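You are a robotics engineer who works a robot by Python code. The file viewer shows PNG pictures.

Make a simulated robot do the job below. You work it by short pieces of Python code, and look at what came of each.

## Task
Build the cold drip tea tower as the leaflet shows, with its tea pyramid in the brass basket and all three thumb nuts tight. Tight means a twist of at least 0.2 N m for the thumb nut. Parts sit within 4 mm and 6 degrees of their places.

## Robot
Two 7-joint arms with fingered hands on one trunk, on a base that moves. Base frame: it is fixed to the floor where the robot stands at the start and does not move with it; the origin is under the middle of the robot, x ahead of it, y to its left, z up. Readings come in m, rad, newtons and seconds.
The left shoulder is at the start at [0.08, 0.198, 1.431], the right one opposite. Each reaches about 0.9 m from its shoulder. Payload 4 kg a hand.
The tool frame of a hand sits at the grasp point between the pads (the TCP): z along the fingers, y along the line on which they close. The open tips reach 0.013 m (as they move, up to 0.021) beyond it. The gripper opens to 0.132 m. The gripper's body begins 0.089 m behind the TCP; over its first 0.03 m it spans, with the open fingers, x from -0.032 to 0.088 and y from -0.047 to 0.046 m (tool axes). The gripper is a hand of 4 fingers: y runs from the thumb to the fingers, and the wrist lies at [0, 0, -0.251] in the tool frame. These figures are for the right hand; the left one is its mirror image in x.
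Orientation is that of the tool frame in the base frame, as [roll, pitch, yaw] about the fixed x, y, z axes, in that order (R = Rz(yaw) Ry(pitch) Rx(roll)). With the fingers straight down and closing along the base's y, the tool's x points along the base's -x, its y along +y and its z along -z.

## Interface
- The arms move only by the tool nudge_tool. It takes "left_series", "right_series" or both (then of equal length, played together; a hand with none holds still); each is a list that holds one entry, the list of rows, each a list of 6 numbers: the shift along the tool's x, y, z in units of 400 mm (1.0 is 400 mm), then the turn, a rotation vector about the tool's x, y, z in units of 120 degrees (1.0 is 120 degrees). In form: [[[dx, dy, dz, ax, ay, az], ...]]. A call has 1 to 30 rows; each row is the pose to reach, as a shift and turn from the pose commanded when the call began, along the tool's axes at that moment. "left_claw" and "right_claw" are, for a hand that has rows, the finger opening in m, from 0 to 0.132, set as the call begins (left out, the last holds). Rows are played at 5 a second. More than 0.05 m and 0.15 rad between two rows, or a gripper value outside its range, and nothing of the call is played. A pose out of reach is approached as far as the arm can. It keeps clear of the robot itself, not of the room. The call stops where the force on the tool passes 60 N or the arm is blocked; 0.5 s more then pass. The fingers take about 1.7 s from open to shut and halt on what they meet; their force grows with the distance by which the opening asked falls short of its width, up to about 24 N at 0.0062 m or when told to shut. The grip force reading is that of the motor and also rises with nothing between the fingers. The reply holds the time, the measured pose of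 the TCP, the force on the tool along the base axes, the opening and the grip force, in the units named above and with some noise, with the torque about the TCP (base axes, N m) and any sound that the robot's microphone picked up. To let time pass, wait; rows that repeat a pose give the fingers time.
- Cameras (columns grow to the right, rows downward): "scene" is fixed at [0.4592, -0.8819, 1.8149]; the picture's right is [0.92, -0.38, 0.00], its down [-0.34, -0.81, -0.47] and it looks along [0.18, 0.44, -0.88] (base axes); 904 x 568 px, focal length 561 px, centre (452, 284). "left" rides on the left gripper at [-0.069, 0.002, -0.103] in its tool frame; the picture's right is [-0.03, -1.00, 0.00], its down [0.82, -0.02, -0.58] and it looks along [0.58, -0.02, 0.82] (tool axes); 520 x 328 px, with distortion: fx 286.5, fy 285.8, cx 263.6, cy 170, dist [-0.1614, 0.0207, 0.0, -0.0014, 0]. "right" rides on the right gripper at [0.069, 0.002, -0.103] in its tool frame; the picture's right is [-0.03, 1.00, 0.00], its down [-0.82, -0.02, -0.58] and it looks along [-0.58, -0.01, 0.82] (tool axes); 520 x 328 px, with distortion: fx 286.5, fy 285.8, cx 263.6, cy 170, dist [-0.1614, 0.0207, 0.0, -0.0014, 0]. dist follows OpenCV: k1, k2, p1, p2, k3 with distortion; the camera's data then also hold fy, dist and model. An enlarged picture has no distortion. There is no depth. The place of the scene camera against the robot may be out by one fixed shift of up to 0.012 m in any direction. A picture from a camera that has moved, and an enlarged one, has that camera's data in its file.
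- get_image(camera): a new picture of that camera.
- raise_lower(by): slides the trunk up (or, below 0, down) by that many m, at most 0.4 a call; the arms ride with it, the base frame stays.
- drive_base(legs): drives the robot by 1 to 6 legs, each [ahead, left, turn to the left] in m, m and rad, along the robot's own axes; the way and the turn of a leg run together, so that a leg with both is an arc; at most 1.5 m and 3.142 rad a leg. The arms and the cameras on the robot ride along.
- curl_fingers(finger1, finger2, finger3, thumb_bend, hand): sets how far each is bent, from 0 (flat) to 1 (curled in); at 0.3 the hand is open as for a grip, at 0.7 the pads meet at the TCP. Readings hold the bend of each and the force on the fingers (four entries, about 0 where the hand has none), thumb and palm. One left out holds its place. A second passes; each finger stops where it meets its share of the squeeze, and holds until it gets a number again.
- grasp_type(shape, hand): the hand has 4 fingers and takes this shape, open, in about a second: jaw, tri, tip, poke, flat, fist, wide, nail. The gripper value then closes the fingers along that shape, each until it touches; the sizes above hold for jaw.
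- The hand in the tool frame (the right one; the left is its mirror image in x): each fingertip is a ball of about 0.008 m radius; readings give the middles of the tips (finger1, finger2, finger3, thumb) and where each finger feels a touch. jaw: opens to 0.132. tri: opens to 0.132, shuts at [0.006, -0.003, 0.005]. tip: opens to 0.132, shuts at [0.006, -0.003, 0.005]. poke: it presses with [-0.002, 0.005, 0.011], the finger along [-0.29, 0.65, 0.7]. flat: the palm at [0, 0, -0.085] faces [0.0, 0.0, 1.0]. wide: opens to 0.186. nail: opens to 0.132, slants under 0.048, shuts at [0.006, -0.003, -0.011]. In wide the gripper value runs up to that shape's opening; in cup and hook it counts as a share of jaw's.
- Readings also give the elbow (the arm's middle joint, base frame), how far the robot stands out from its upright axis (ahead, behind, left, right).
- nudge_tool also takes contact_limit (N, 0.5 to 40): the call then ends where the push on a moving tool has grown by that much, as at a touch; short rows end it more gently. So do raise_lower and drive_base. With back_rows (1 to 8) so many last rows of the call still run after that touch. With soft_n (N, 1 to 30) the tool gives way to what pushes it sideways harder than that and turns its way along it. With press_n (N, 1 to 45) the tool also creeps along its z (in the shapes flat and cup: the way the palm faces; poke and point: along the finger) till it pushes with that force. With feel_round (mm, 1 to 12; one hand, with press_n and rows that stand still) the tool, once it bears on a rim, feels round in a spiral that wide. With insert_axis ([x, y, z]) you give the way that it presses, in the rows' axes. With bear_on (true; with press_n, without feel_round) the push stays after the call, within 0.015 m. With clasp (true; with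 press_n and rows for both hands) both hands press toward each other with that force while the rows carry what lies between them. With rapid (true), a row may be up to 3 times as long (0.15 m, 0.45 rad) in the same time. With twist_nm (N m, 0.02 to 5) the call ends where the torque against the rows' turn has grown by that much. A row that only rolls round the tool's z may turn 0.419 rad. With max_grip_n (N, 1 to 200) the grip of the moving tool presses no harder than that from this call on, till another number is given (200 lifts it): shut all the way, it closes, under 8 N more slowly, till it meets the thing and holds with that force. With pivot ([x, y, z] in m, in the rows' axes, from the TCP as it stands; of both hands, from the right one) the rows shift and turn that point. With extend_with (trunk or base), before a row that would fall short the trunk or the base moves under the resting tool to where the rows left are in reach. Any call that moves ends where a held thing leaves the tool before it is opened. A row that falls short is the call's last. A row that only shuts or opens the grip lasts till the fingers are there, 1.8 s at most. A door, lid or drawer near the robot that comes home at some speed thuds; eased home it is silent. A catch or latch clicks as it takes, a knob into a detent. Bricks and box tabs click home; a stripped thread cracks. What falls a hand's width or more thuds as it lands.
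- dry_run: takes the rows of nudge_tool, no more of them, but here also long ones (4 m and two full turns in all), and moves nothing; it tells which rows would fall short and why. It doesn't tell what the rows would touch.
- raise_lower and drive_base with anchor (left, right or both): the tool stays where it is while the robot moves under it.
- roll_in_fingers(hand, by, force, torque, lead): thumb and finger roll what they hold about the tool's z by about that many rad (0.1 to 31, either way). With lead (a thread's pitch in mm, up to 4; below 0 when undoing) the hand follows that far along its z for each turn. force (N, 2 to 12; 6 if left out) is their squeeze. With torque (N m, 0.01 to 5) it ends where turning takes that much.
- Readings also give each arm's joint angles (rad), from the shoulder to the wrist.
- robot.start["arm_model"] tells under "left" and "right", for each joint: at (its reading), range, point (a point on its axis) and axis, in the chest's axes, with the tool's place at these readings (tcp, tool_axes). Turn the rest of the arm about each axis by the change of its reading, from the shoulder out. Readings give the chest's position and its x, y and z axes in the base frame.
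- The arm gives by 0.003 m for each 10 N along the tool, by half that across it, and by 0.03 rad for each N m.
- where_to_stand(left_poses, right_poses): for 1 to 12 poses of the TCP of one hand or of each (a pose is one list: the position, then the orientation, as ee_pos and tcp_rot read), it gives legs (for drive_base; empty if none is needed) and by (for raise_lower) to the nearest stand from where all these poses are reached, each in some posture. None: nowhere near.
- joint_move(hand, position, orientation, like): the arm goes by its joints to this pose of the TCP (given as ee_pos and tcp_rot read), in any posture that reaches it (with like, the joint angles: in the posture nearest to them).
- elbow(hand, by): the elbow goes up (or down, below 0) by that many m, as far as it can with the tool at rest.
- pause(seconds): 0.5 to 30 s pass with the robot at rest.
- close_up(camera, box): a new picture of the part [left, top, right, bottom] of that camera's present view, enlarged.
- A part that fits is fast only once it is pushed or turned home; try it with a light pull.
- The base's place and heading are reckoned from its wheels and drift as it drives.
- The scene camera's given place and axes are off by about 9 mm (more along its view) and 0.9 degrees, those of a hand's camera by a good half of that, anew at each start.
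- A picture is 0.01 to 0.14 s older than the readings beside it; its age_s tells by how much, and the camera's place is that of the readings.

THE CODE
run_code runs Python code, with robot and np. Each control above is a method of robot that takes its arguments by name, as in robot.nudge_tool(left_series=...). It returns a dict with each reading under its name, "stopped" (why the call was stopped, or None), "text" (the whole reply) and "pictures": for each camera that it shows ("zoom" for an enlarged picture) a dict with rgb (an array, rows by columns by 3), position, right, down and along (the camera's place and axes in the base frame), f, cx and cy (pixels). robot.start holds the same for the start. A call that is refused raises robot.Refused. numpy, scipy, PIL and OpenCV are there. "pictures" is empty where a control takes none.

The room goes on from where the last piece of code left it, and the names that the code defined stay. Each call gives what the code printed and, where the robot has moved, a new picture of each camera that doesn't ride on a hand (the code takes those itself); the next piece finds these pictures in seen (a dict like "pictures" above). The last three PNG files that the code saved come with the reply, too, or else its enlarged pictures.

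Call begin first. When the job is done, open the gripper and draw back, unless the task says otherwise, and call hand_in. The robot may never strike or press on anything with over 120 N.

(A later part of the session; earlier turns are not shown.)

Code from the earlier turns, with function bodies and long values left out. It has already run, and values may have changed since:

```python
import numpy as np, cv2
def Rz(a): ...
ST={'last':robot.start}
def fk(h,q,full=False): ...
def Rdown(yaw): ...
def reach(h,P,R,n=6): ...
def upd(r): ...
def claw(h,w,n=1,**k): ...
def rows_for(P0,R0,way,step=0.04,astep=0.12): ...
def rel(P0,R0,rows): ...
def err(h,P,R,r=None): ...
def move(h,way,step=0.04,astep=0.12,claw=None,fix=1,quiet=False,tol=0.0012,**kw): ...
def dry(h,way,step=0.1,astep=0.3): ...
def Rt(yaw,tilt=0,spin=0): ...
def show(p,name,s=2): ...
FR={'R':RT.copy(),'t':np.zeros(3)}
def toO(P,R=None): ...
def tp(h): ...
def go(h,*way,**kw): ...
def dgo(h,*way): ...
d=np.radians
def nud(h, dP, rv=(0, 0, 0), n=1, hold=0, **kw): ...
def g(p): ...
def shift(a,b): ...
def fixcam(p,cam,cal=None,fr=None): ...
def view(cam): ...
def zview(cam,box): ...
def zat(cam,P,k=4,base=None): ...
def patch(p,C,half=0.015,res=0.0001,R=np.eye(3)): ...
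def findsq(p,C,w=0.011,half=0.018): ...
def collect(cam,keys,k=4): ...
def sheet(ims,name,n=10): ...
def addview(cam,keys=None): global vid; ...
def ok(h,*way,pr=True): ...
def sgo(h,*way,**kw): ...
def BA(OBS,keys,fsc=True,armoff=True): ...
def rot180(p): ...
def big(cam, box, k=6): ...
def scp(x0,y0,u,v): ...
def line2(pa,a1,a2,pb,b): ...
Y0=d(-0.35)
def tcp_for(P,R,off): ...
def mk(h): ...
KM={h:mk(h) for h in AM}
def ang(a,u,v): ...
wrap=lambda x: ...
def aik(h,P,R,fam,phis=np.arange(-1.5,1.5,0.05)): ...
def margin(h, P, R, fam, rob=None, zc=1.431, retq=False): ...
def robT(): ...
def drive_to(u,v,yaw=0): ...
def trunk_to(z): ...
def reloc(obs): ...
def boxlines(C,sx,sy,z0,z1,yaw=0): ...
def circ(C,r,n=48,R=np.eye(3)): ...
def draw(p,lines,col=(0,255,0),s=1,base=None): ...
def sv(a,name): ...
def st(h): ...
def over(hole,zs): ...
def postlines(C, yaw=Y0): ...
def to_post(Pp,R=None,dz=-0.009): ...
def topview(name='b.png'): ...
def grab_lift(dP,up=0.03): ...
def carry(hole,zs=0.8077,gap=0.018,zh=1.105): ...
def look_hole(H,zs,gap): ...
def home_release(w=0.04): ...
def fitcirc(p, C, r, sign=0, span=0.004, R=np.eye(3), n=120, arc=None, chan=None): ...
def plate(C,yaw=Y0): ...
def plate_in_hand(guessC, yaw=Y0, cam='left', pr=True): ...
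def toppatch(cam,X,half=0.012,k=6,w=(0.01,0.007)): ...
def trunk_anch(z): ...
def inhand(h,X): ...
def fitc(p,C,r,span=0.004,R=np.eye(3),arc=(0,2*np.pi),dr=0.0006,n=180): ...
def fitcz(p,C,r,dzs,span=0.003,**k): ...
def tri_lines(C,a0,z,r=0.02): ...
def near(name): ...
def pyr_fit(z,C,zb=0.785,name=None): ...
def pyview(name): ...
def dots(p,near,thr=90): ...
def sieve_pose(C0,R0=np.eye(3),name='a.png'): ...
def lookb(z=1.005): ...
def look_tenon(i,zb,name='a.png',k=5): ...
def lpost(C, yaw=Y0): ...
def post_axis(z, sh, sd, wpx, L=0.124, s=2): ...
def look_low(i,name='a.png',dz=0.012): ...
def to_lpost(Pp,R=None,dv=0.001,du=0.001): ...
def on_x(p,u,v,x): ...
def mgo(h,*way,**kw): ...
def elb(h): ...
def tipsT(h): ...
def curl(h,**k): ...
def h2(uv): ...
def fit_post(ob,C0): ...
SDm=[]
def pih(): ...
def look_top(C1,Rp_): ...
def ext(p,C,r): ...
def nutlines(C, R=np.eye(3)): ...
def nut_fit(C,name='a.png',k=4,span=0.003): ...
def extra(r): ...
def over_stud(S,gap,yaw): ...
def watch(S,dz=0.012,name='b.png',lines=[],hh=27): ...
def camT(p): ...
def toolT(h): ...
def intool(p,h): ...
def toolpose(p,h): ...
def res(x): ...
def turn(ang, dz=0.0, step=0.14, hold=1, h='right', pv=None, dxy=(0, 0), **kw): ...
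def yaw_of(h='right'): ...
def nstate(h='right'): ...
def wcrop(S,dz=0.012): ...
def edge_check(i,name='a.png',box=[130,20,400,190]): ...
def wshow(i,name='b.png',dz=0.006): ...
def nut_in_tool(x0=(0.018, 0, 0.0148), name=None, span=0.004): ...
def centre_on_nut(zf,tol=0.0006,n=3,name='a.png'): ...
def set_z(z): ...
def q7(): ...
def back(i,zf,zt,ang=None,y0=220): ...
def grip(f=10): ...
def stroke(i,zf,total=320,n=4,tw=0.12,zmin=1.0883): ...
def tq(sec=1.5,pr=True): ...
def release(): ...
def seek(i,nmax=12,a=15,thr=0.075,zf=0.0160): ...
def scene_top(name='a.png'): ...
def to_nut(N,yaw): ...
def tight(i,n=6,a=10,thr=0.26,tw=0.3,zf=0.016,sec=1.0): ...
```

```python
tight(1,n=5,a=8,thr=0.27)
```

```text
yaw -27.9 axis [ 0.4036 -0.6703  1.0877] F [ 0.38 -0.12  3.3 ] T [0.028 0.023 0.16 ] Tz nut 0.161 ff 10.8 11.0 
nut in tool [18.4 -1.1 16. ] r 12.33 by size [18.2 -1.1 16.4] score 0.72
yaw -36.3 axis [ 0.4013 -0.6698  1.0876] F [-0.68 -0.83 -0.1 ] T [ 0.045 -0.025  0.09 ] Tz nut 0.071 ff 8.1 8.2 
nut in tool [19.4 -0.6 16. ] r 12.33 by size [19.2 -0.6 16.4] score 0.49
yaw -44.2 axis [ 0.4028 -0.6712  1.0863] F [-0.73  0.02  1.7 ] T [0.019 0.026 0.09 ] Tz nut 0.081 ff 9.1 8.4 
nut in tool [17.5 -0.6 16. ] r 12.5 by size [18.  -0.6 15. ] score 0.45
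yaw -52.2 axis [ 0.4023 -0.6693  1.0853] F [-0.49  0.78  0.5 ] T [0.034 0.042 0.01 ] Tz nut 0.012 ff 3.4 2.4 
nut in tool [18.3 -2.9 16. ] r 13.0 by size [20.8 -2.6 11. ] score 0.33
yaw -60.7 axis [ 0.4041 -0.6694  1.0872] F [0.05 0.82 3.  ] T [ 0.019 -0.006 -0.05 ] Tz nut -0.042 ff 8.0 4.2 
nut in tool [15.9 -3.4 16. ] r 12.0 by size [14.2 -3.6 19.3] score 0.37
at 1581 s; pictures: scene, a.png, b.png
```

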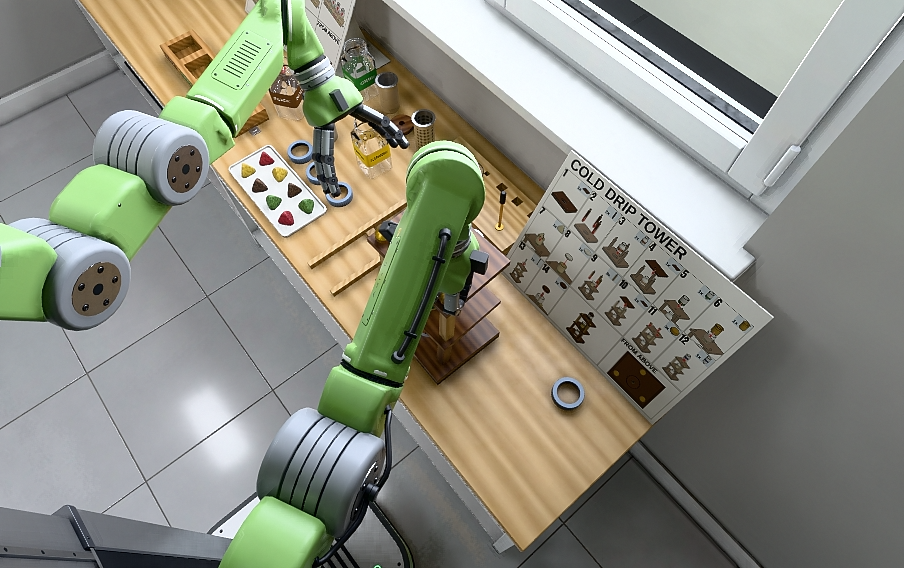

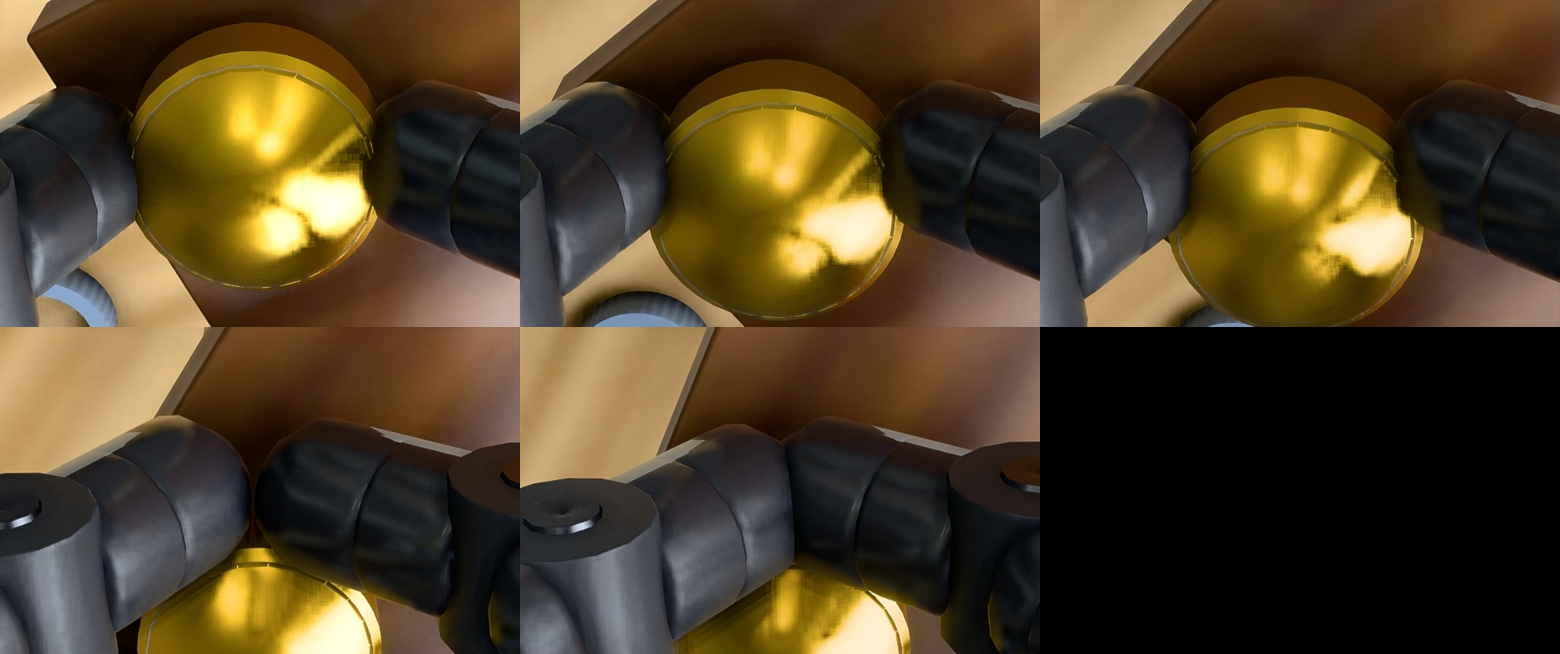

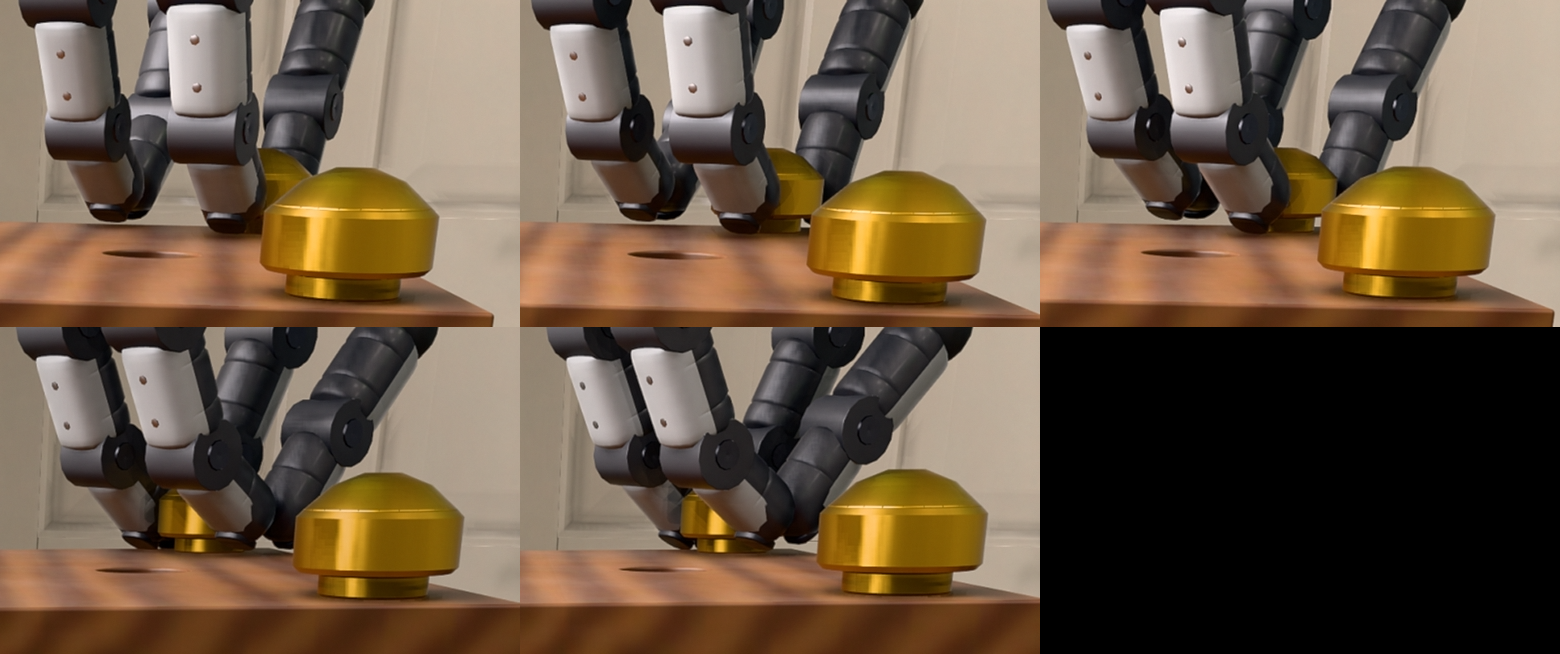

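```python
ims=[]
for w in (0.006,0.012,0.018,0.024,0.030,0.038):
    claw('right',w,2); ims.append(wcrop(SDm[1],0.003)['rgb'])
st('right')
sv(np.concatenate([np.concatenate(ims[:3],1),np.concatenate(ims[3:6],1)],0),'b.png')
X,z=nut_in_tool((0.0188,0,0.015),'a.png',span=0.006)
```

```text
right P [ 0.4119 -0.6859  1.0878] F [1.1 0.4 0.6] T [ 0.04 -0.   -0.01] w 0.0385 gf 0.1 ff [1.5, 0.0, 0.0, 0.0, 0.0, 0.0] bend [0.58, 0.59, 0.58, 0.58] tips [[0.0185, 0.029, 0.0045], [-0.018, 0.0267, 0.0054], [-0.0183, -0.027, 0.0059], [0.0182, -0.0266, 0.0045]]  [('right_touch', [[0.0183, 0.0285, 0.0145], None, None, None])]
nut in tool [15.5 -0.6 15. ] r 12.25 by size [14.9 -0.6 16.1] score 0.8
at 1587 s; pictures: scene, b.png, a.png
```

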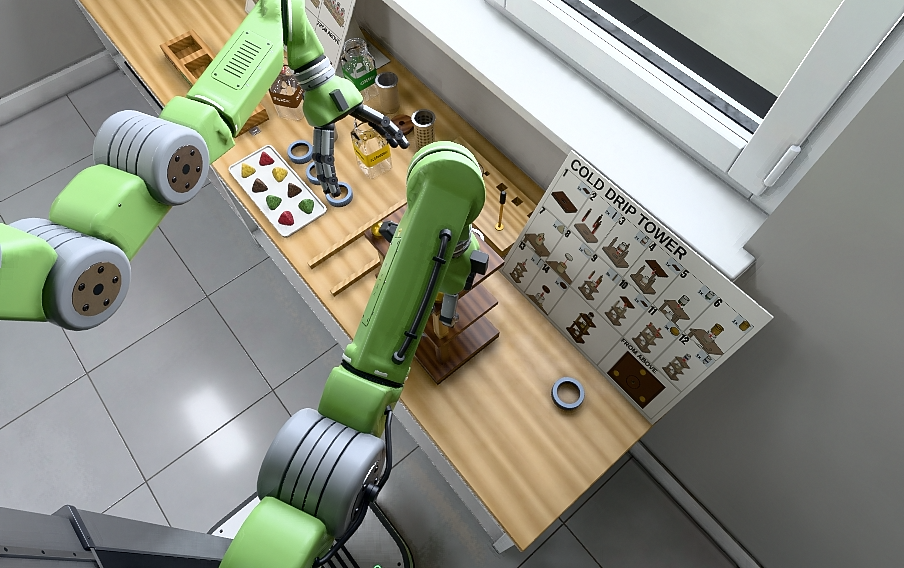

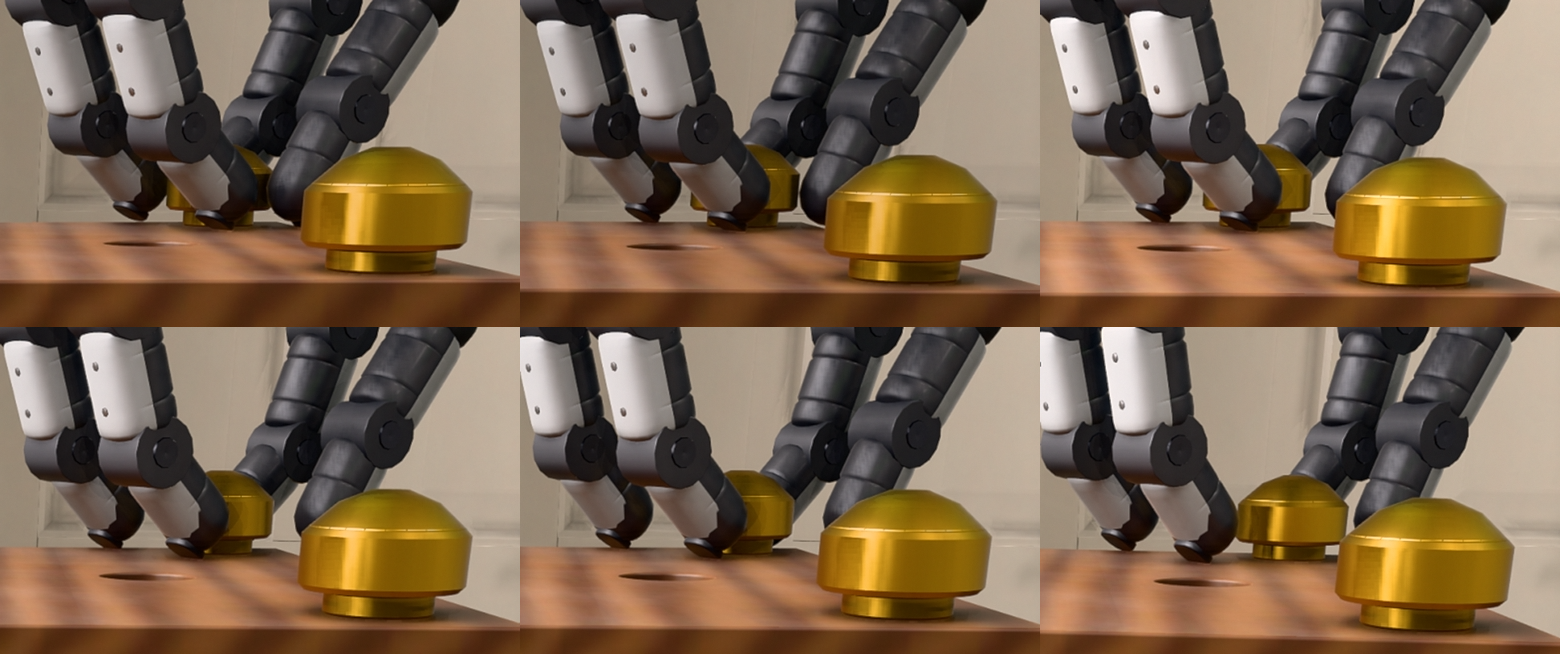

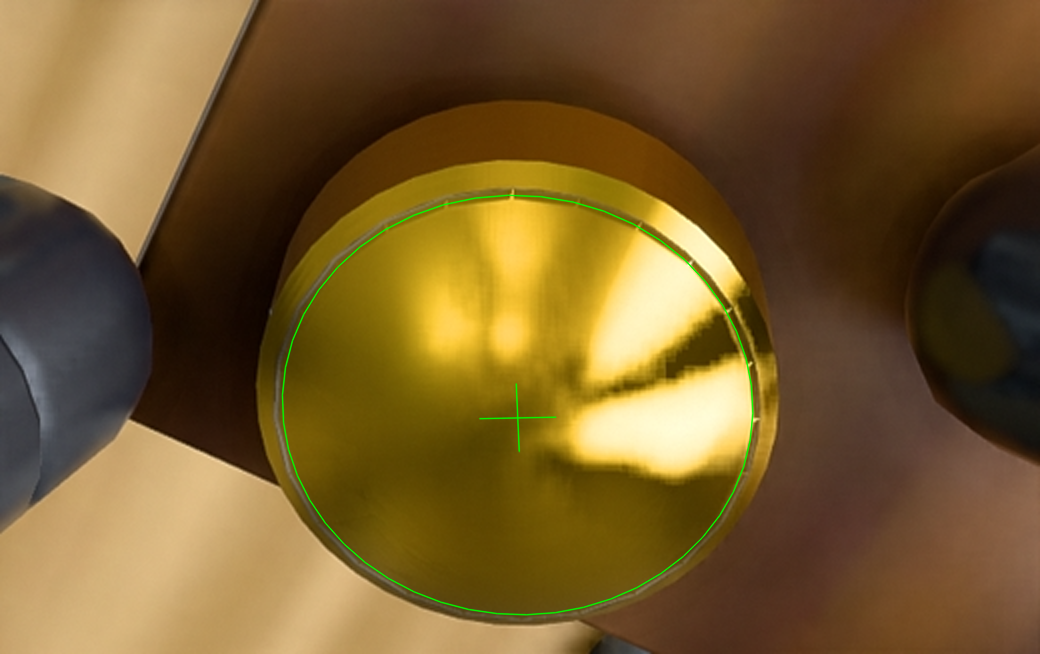

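```python
nud('right',[0,0,0.003],hold=1); nud('right',[0,0,0.045],n=4,contact_limit=5)
ims=[]
for shp in ('tri','tip'):
    upd(robot.grasp_type(shape=shp,hand='right'))
    for w in (0.05,0.027,0.010):
        r=claw('right',w,3); print(shp,w,r['right_grip_width'],r['right_fingertips'],r['right_bend'])
        ims.append(view('right')['rgb'])
upd(robot.grasp_type(shape='jaw',hand='right')); claw('right',0.038,3)
sv(np.concatenate([np.concatenate(ims[:3],1),np.concatenate(ims[3:6],1)],0),'a.png')
show(view('left'),'b.png')
```

```text
tri 0.05 0.0502 [[0.0175, 0.0323, 0.0045], [-0.0181, 0.032, 0.0051], [-0.0176, -0.0322, 0.0046], [0.0179, -0.0331, 0.0053]] [0.55, 0.55, 0.55, 0.55]
tri 0.027 0.0267 [[0.0178, 0.0209, 0.0056], [-0.0179, 0.0216, 0.0042], [-0.0177, -0.0211, 0.0047], [0.0179, -0.0202, 0.0045]] [0.62, 0.62, 0.62, 0.61]
tri 0.01 0.0107 [[0.0184, 0.0119, 0.0049], [-0.0179, 0.0127, 0.0057], [-0.0183, -0.013, 0.0046], [0.0183, -0.0128, 0.0048]] [0.67, 0.67, 0.67, 0.67]
tip 0.05 0.0497 [[0.0182, 0.0333, 0.0042], [-0.0177, 0.0315, 0.0047], [-0.0186, -0.0315, 0.0048], [0.0185, -0.0331, 0.0053]] [0.55, 0.55, 0.55, 0.55]
tip 0.027 0.0257 [[0.0179, 0.0209, 0.0041], [-0.018, 0.0211, 0.0051], [-0.0179, -0.0211, 0.0044], [0.0178, -0.0208, 0.0065]] [0.62, 0.62, 0.62, 0.62]
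tip 0.01 0.0101 [[0.0184, 0.0124, 0.0053], [-0.0179, 0.0123, 0.0043], [-0.0173, -0.0128, 0.0052], [0.018, -0.0129, 0.0061]] [0.67, 0.67, 0.67, 0.67]
at 1606 s; pictures: scene, a.png, b.png
```

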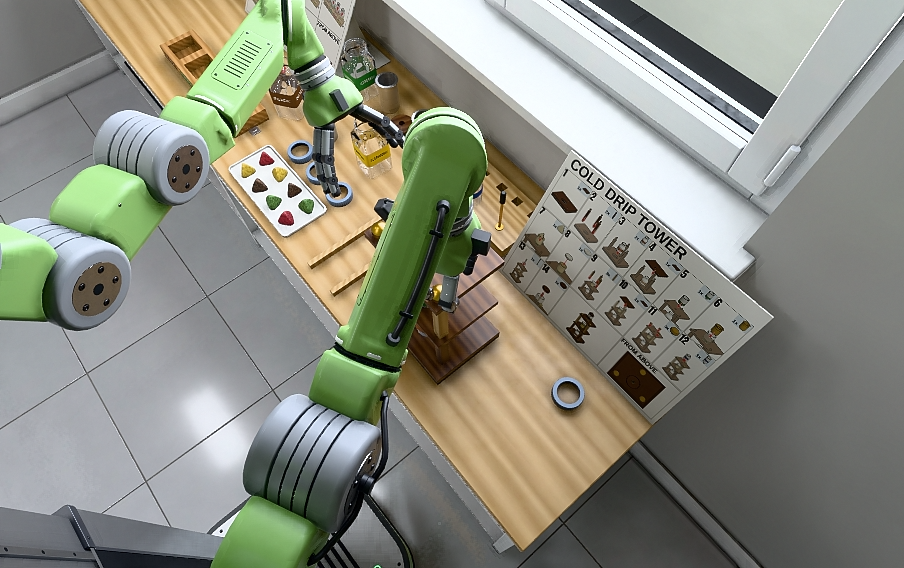

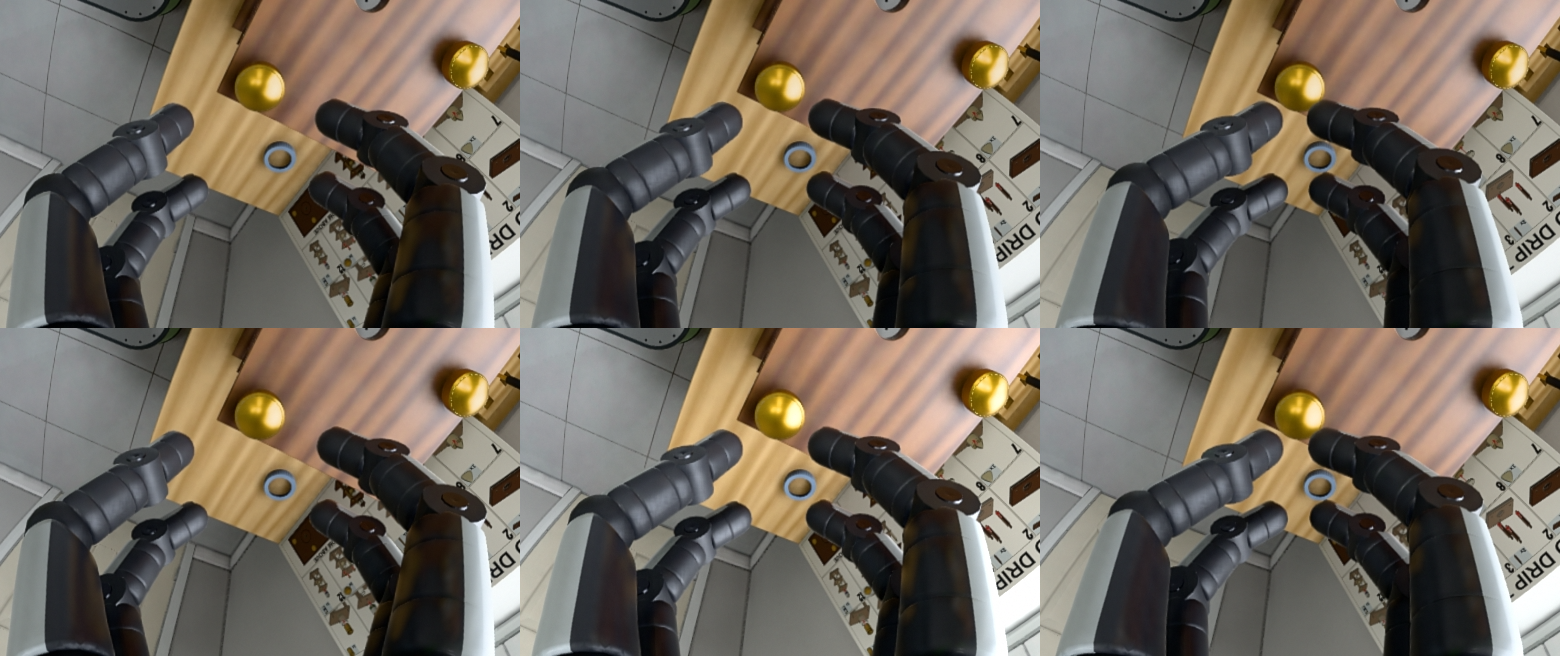

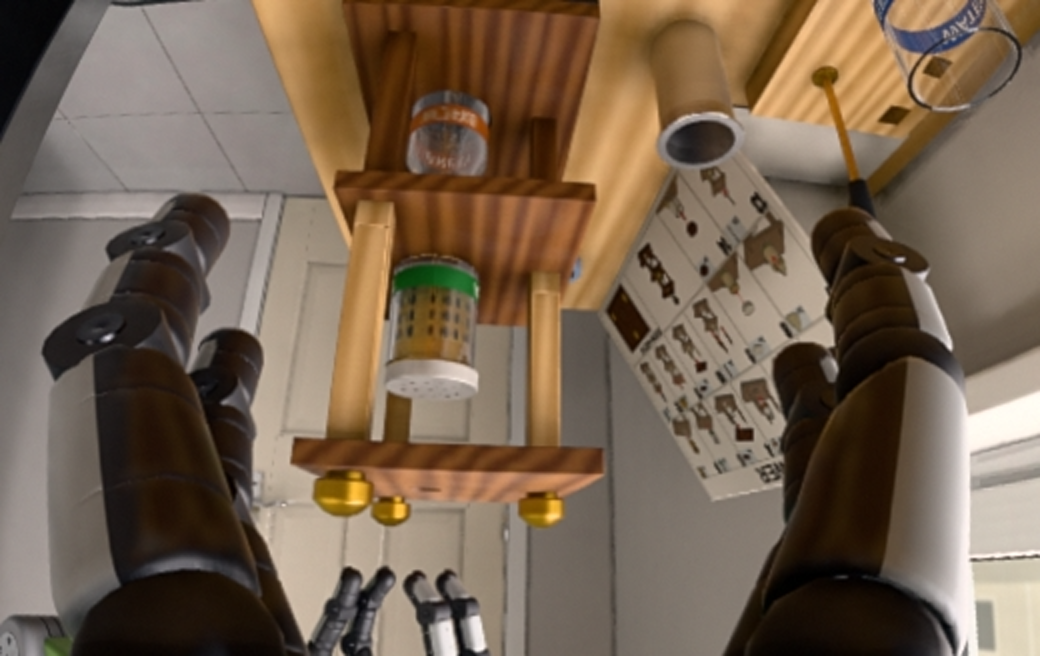

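```python
def Rzy(z,y):
    z=np.array(z,float); z/=np.linalg.norm(z); y=np.array(y,float); y-=z*(y@z); y/=np.linalg.norm(y); return np.c_[np.cross(y,z),y,z]
for az in (-90,-75,-60,-45):
  for el in (0,15,30):
    z=[np.cos(d(az))*np.cos(d(el)),np.sin(d(az))*np.cos(d(el)),-np.sin(d(el))]
    print(az,el,[round(margin('left',np.array([0.485,-0.520,1.066]),Rzy(z,[0,0,s]),1,robT(),1.43),2) for s in (1,-1)])
```

```text
-90 0 [-9, -9]
-90 15 [np.float64(0.0), np.float64(0.0)]
-90 30 [np.float64(-0.14), np.float64(-0.14)]
-75 0 [np.float64(0.45), np.float64(0.44)]
-75 15 [np.float64(0.26), np.float64(0.26)]
-75 30 [np.float64(0.08), np.float64(0.08)]
-60 0 [np.float64(0.7), np.float64(0.7)]
-60 15 [np.float64(0.47), np.float64(0.47)]
-60 30 [np.float64(0.21), np.float64(0.21)]
-45 0 [np.float64(0.89), np.float64(0.89)]
-45 15 [np.float64(0.58), np.float64(0.58)]
-45 30 [np.float64(0.26), np.float64(0.26)]
at 1606 s; pictures: none, as the robot has not moved
```

```python
def RH(az,el=0,s=-1): return Rzy([np.cos(d(az))*np.cos(d(el)),np.sin(d(az))*np.cos(d(el)),-np.sin(d(el))],[0,0,s])
print(tp('left'), elb('left'))
way=[(np.array([0.44,-0.42,1.06]),Rzy([0.3,-0.75,-0.55],[-0.8,-0.1,-0.5])),(np.array([0.44,-0.44,1.066]),RH(-60,10)),(np.array([0.476,-0.46,1.066]),RH(-72)),(np.array([0.492,-0.52,1.066]),RH(-72))]
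for k in range(1,5): print(k,ok('left',*way[:k]))
for P,R in way: print(margin('left',P,R,1,robT(),1.43,retq=True))
print(ST['last']['left_joint angles'],KM['left'][3])
```

```text
(array([ 0.4735, -0.3845,  1.0504]), array([[ 0.0464, -0.9984,  0.0319],
       [-0.8183, -0.0563, -0.572 ],
       [ 0.5729,  0.0005, -0.8196]])) [ 0.196 -0.391  1.282]
dry: left hand would fall short: row 2, 3 (row 2: joint 5 at its end (1 is at the shoulder); short by 0.003 m and 0.035 rad; another posture of the arm reaches the last pose; with extend_with the robot looks for a place from which the rows are in reach) | left fingertips at the last pose, as now bent (base frame): [[0.484, -0.278, 1.012], [0.479, -0.304, 1.036], [0.603, -0.263, 1.105], [0.609, -0.237, 1.079]]
1 False
dry: left hand would fall short: row 2, 3, 4, 5, 6, 7, 8, 9 (row 2: joint 5 at its end (1 is at the shoulder); short by 0.003 m and 0.035 rad; another posture of the arm reaches the last pose; with extend_with the robot looks for a place from which the rows are in reach) | left fingertips at the last pose, as now bent (base frame): [[0.554, -0.268, 0.994], [0.529, -0.294, 0.993], [0.548, -0.312, 1.139], [0.574, -0.285, 1.139]]
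2 False
dry: left hand would fall short: row 2, 3, 4, 5, 6, 7, 8, 9, 10, 11 (row 2: joint 5 at its end (1 is at the shoulder); short by 0.003 m and 0.035 rad; another posture of the arm reaches the last pose; with extend_with the robot looks for a place from which the rows are in reach) | left fingertips at the last pose, as now bent (base frame): [[0.605, -0.288, 0.993], [0.576, -0.309, 0.993], [0.576, -0.309, 1.141], [0.606, -0.289, 1.141]]
3 False
dry: left hand would fall short: row 2, 3, 4, 5, 6, 7, 8, 9, 10, 11, 12, 13 (row 2: joint 5 at its end (1 is at the shoulder); short by 0.003 m and 0.035 rad; another posture of the arm reaches the last pose; with extend_with the robot looks for a place from which the rows are in reach) | left fingertips at the last pose, as now bent (base frame): [[0.638, -0.341, 0.993], [0.609, -0.362, 0.993], [0.609, -0.362, 1.141], [0.639, -0.341, 1.141]]
4 False
(np.float64(-0.06910505075477813), array([ 0.6069, -0.0102,  1.3927,  0.0921, -2.9314,  2.1274, -1.5468]))
(np.float64(0.36538359465289405), array([ 0.6729, -0.1046,  1.0202,  0.5091, -2.497 ,  2.114 , -2.4697]))
(np.float64(0.31311235741363763), array([ 0.5759,  0.5186,  0.1495,  0.6566, -2.5061,  2.3335, -2.6889]))
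(np.float64(0.4923257065597446), array([ 0.4548,  0.4096,  0.2092,  0.7559, -2.3454,  2.1421, -2.5096]))
[0.483, 0.412, 0.955, 0.255, 2.827, 2.367, -1.232] [[-1.8675  1.8675]
 [-1.1519  2.1642]
 [-0.4538  1.6581]
 [ 0.0349  2.5656]
 [-2.8623  2.8623]
 [-2.8623  2.8623]
 [-3.002   3.002 ]]
at 1606 s; pictures: scene
```

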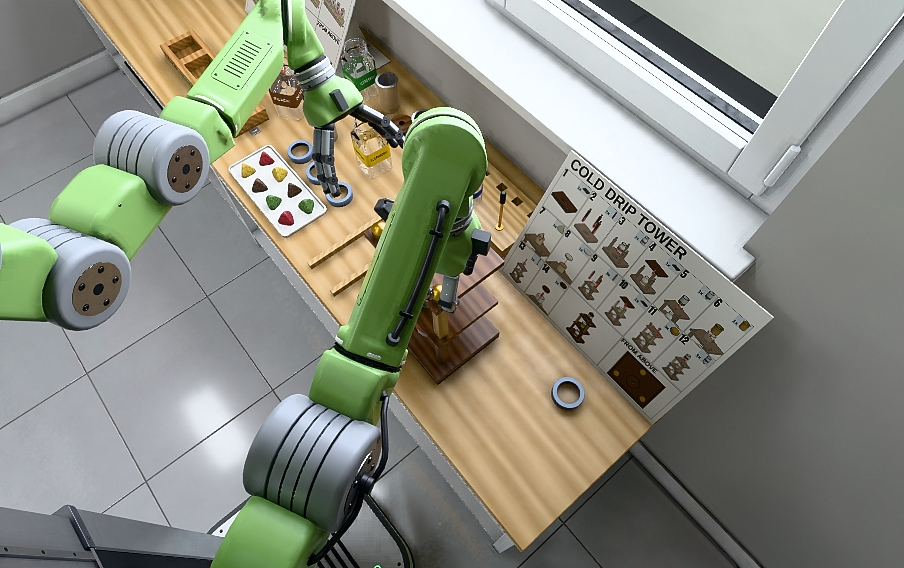

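```python
def marg5(h,P,R,fam=1,rob=None,zc=1.431,sgn=1):
    rob=robT() if rob is None else rob
    Rr=Rz(rob[2]); Q=aik(h,Rr.T@(np.array(P,float)-[rob[0]+0.003,rob[1],zc]),Rr.T@R,fam)
    if len(Q)==0: return -9,None
    Q=Q[Q[:,4]*sgn>0]
    if len(Q)==0: return -8,None
    rg=KM[h][3]; mg=np.minimum(Q-rg[:,0],rg[:,1]-Q).min(1)
    return round(float(mg.max()),2),Q[mg.argmax()].round(2)
print(ST['last']['right_joint angles'])
for rob in [robT(),(-0.05,-0.6,0),(-0.05,-0.5,0),(-0.05,-0.7,0)]:
  print(rob)
  for az in (-110,-90,-75,-60,-45,-20,0):
    print('  ',az,[ (el,marg5('left',np.array([0.485,-0.520,1.066]),RH(az,el,-1),1,rob)[0],marg5('left',np.array([0.485,-0.520,1.066]),RH(az,el,1),1,rob)[0]) for el in (0,20,40,55)])
```

```text
[-0.456, 0.042, 1.47, 0.494, 2.005, 2.679, 1.965]
[-0.0951 -0.7027  0.0189]
   -110 [(0, -9, -9), (20, -9, -9), (40, -0.05, 0.1), (55, 0.04, 0.22)]
   -90 [(0, -9, -9), (20, -8, -8), (40, -0.1, -0.1), (55, 0.18, 0.18)]
   -75 [(0, -8, -8), (20, -8, -8), (40, -8, -8), (55, 0.12, 0.12)]
   -60 [(0, -8, -8), (20, -8, -8), (40, -8, -8), (55, 0.01, 0.01)]
   -45 [(0, -8, -8), (20, -8, -8), (40, -8, -8), (55, 0.0, 0.0)]
   -20 [(0, -8, -8), (20, -8, -8), (40, -0.19, -0.19), (55, 0.16, 0.16)]
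   0 [(0, 0.64, 0.64), (20, 0.04, 0.04), (40, 0.2, 0.2), (55, 0.4, 0.4)]
(-0.05, -0.6, 0)
   -110 [(0, -9, -9), (20, -0.15, -0.15), (40, 0.04, 0.04), (55, 0.15, 0.2)]
   -90 [(0, -8, -8), (20, -8, -8), (40, -0.21, -0.21), (55, 0.17, 0.17)]
   -75 [(0, -8, -8), (20, -8, -8), (40, -8, -8), (55, 0.09, 0.09)]
   -60 [(0, -8, -8), (20, -8, -8), (40, -8, -8), (55, 0.05, 0.05)]
   -45 [(0, -8, -8), (20, -8, -8), (40, -8, -8), (55, 0.07, 0.07)]
   -20 [(0, -8, -8), (20, -8, -8), (40, 0.03, 0.03), (55, 0.34, 0.34)]
   0 [(0, 0.62, 0.62), (20, 0.63, 0.44), (40, 0.5, 0.09), (55, 0.6, 0.3)]
(-0.05, -0.5, 0)
   -110 [(0, -9, -9), (20, -8, -8), (40, -0.18, -0.18), (55, 0.18, 0.18)]
   -90 [(0, -8, -8), (20, -8, -8), (40, -8, -8), (55, 0.01, 0.01)]
   -75 [(0, -8, -8), (20, -8, -8), (40, -8, -8), (55, -0.03, -0.03)]
   -60 [(0, -8, -8), (20, -8, -8), (40, -8, -8), (55, 0.02, 0.02)]
   -45 [(0, -8, -8), (20, -8, -8), (40, -0.21, -0.21), (55, 0.15, 0.15)]
   -20 [(0, 0.65, 0.65), (20, 0.27, 0.24), (40, 0.29, 0.15), (55, 0.45, 0.4)]
   0 [(0, 0.75, 0.75), (20, 0.83, 0.61), (40, 0.74, 0.24), (55, 0.74, 0.1)]
(-0.05, -0.7, 0)
   -110 [(0, -9, -9), (20, 0.04, 0.04), (40, 0.01, 0.14), (55, -0.02, 0.24)]
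   -90 [(0, -8, -8), (20, -8, -8), (40, 0.02, 0.02), (55, 0.16, 0.16)]
   -75 [(0, -8, -8), (20, -8, -8), (40, -0.21, -0.21), (55, 0.14, 0.14)]
   -60 [(0, -8, -8), (20, -8, -8), (40, -8, -8), (55, 0.07, 0.07)]
   -45 [(0, -8, -8), (20, -8, -8), (40, -8, -8), (55, 0.05, 0.05)]
   -20 [(0, -8, -8), (20, -8, -8), (40, -0.2, -0.2), (55, 0.2, 0.2)]
   0 [(0, 0.61, 0.61), (20, 0.06, 0.02), (40, 0.21, 0.21), (55, 0.42, 0.42)]
at 1606 s; pictures: none, as the robot has not moved
```

```python
print(Y0)
RWH=Rt(d(90)+Y0,d(-35))
tipL=np.array([0.4525,-0.530,1.066]); PWH=tipL-RWH@[0.018,0,0.003]
print(PWH, marg5('left',PWH,RWH))
upd(robot.grasp_type(shape='wide',hand='left')); r=claw('left',0.156,3); st('left')
mgo('left',(PWH-RWH@[0,0,0.04]+[0,0.03,0],RWH),(PWH-RWH@[0,0,0.035],RWH),step=0.02,contact_limit=4)
p=view('left'); sv(draw(p,plate(np.array([0.4520,-0.600,1.072])),s=2),'a.png')
show(zview('left',[0,0,520,328]),'b.png')
print(tipsT('left'))
```

```text
-0.006108652381980153
[ 0.4526 -0.5135  1.0581] (0.15, array([ 0.26,  0.16,  0.85,  0.87,  2.71,  2.61, -1.12]))
left P [ 0.4746 -0.3853  1.053 ] F [ 0.1  0.4 -0.3] T [-0.04  0.02  0.  ] w 0.1549 gf 0.1 ff [0.1, 0.0, 0.0, 0.0, 0.0, 0.0] bend [0.19, 0.19, 0.19, 0.12] tips [[-0.0185, 0.0868, -0.0021], [0.0179, 0.0861, -0.0014], [0.0183, -0.0861, -0.0023], [-0.0192, -0.0869, -0.0023]]  []
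left at [ 0.4529 -0.4927  1.0852] err mm [-0.2 -0.7  1.6] deg [ 0. -0. -0.] F [-0.3 -0.2  0.4] w 0.155
[[ 0.3662 -0.4759  1.0763]
 [ 0.3667 -0.5061  1.0967]
 [ 0.5389 -0.5069  1.0975]
 [ 0.5399 -0.4762  1.076 ]]
at 1614 s; pictures: scene, a.png, b.png
```

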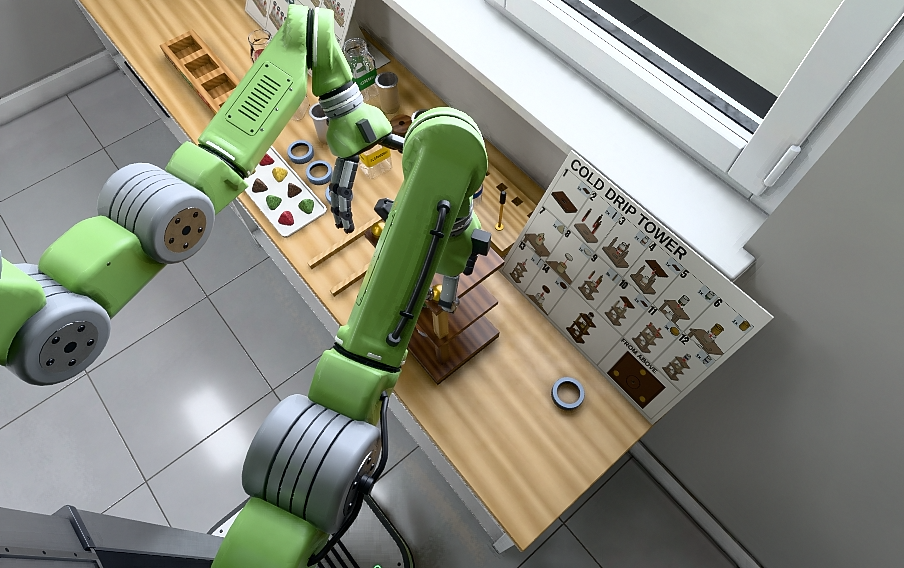

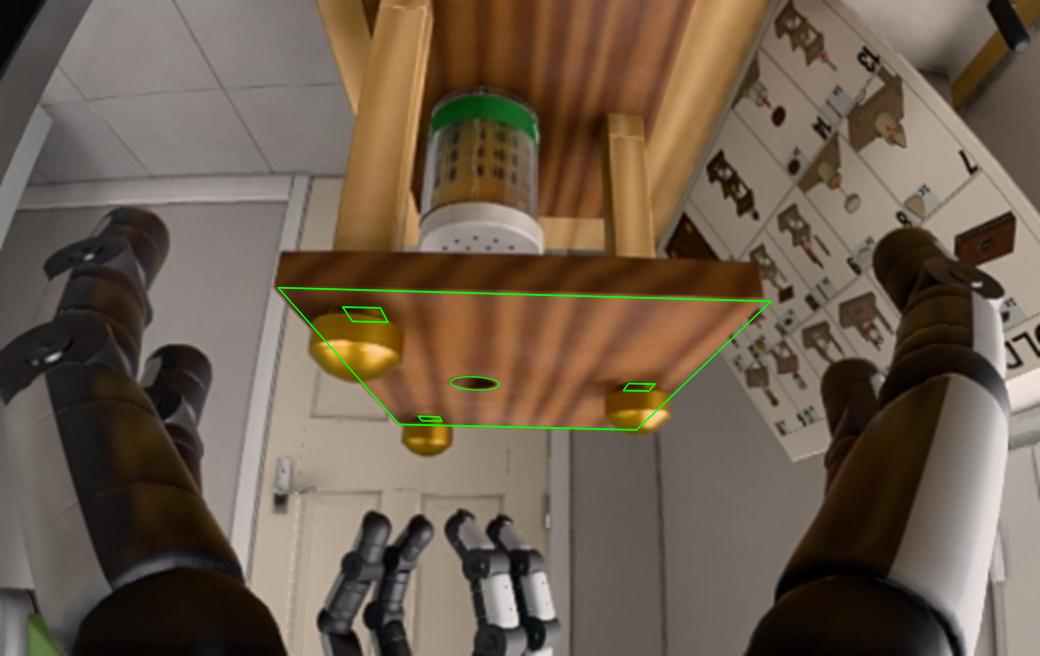

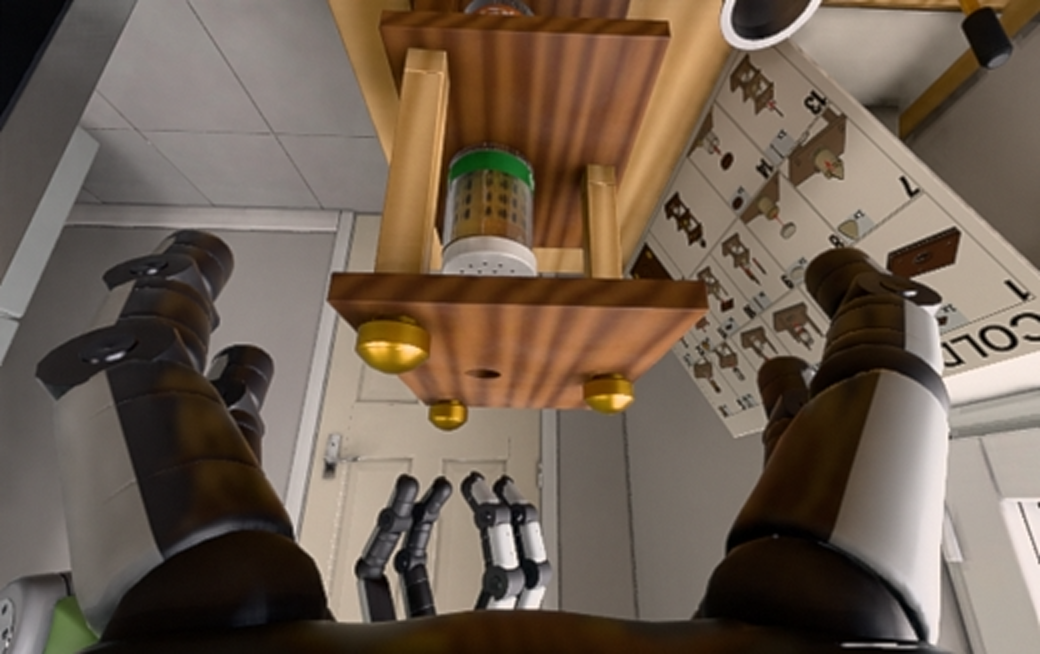

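```python
PWH=np.array([0.4513,-0.530,1.066])-RWH@[0.018,0,0.003]
mgo('left',(PWH,RWH),step=0.006,contact_limit=3)
for w in (0.144,0.138,0.134,0.130):
    r=claw('left',w,3,max_grip_n=200); print(w,r['left_grip_width'],r['left_finger forces'],FR['R'].T@r['left_ft_force'],r.get('left_touch'))
    if max(r['left_finger forces'][:5])>6: break
print(tipsT('left'))
p=view('left'); sv(draw(p,plate(np.array([0.4513,-0.600,1.072])),s=2),'a.png')
show(view('right'),'b.png')
```

```text
left at [ 0.4514 -0.5137  1.0582] err mm [-0.   0.2 -0.1] deg [ 0.  -0.1  0. ] F [0.5 0.7 0.5] w 0.155
0.144 0.1356 [0.1, 0.0, 0.0, 0.1, 0.1, 0.0] [0.2507 0.1309 0.6   ] None
0.138 0.1352 [0.0, 0.1, 0.0, 0.1, 0.0, 0.1] [0.5369 0.0411 0.2   ] None
0.134 0.1325 [0.0, 0.3, 0.2, 0.0, 0.0, 0.1] [ 0.2263 -0.2807  0.2   ] None
0.13 0.1297 [0.0, 0.0, 0.0, 0.0, 0.0, 0.0] [-0.1254 -0.0655  0.7   ] None
[[ 0.3789 -0.5012  1.0429]
 [ 0.3766 -0.5296  1.0631]
 [ 0.5271 -0.5313  1.0647]
 [ 0.5251 -0.5015  1.0429]]
at 1621 s; pictures: scene, a.png, b.png
```

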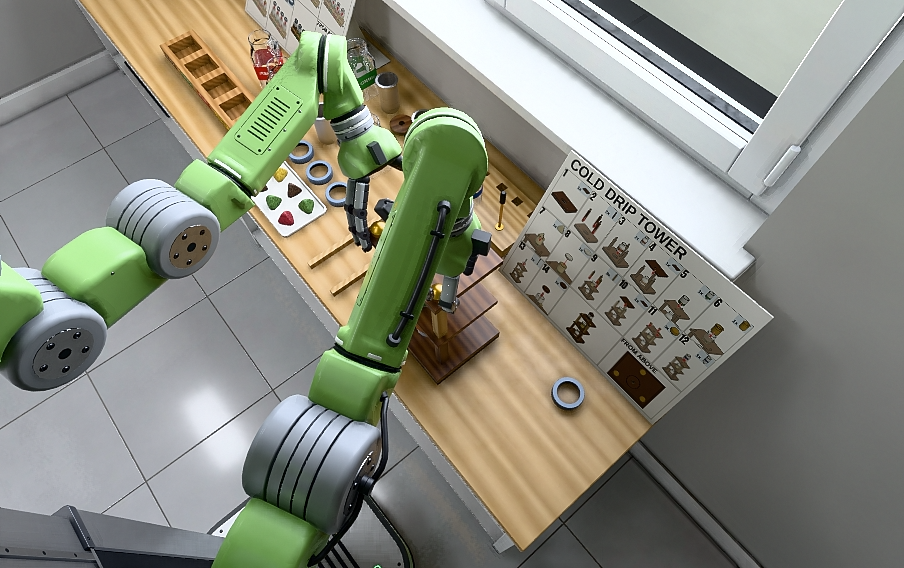

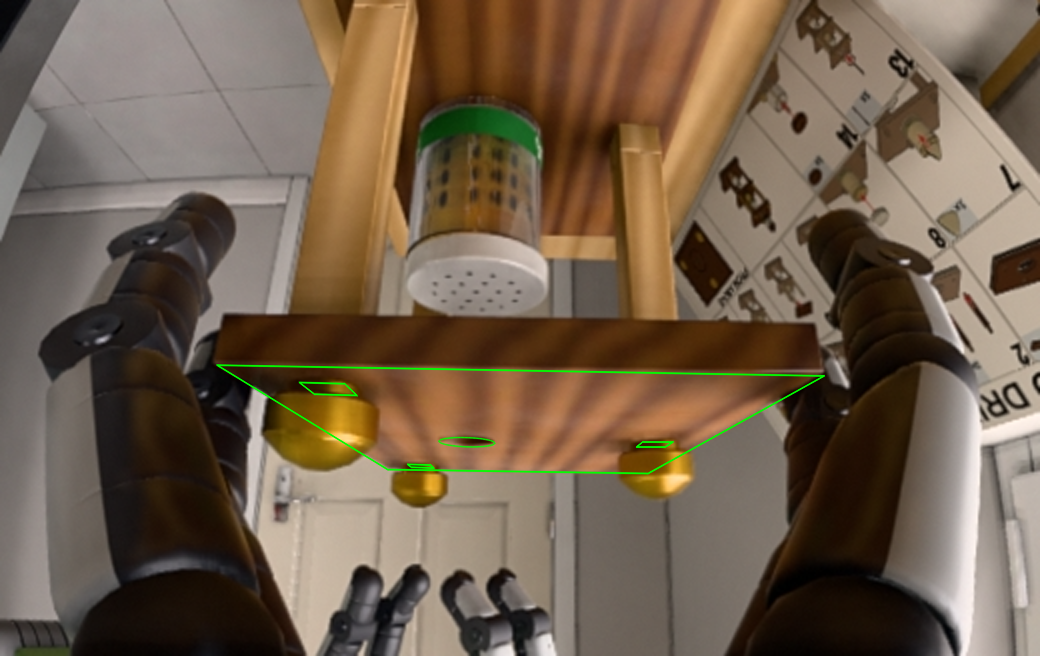

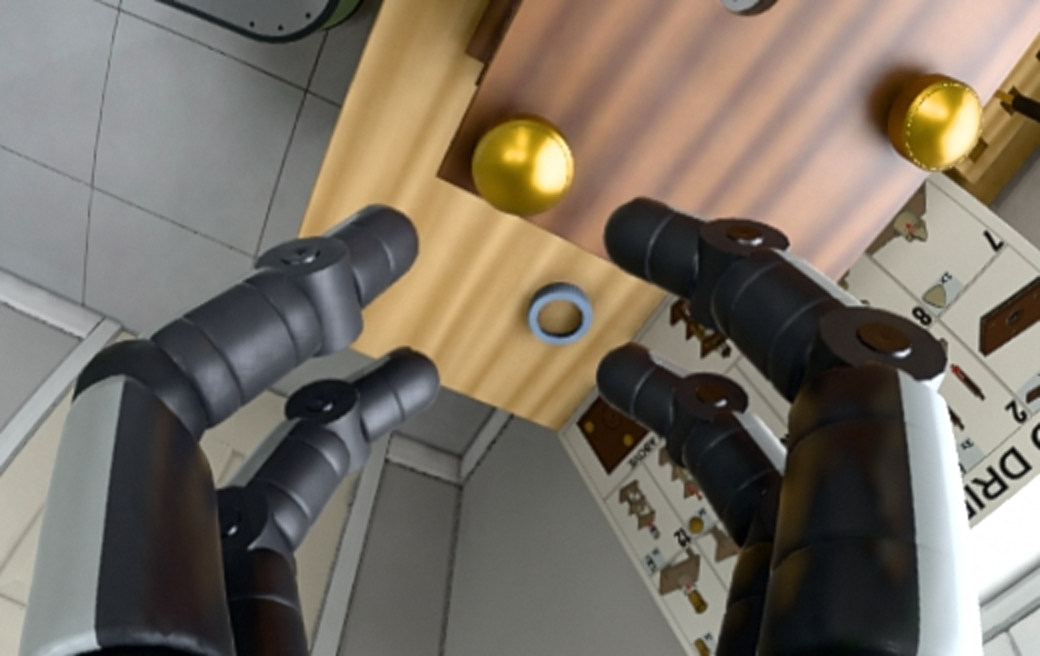

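```python
nud('left',[0,0,0.0025],hold=1)
for w in (0.126,0.122,0.118):
    r=claw('left',w,3); print(w,r['left_grip_width'],r['left_finger forces'],(FR['R'].T@r['left_ft_force']).round(1),r.get('left_touch'))
    if max(r['left_finger forces'][:5])>12: break
print(tipsT('left'))
p=view('left'); sv(draw(p,plate(np.array([0.4513,-0.600,1.072])),s=2),'a.png')
```

```text
0.126 0.1242 [0.0, 0.5, 0.1, 0.1, 0.1, 0.0] [ 0.8 -1.2 -0.4] [None, [0.0183, 0.0678, 0.002], None, None]
0.122 0.1221 [0.1, 1.1, 0.4, 0.0, 0.0, 0.0] [ 1.1 -3.3 -3.2] [None, [0.0176, 0.0682, -0.0007], None, None]
0.118 0.1183 [0.0, 2.7, 2.6, 0.0, 0.1, 0.0] [ 0.4 -0.3 -0.9] [None, [0.0183, 0.067, 0.0033], [0.0182, -0.067, 0.0018], None]
[[ 0.3857 -0.501   1.0441]
 [ 0.3823 -0.5294  1.0654]
 [ 0.5221 -0.5308  1.066 ]
 [ 0.5203 -0.5016  1.0442]]
at 1627 s; pictures: scene, a.png
```

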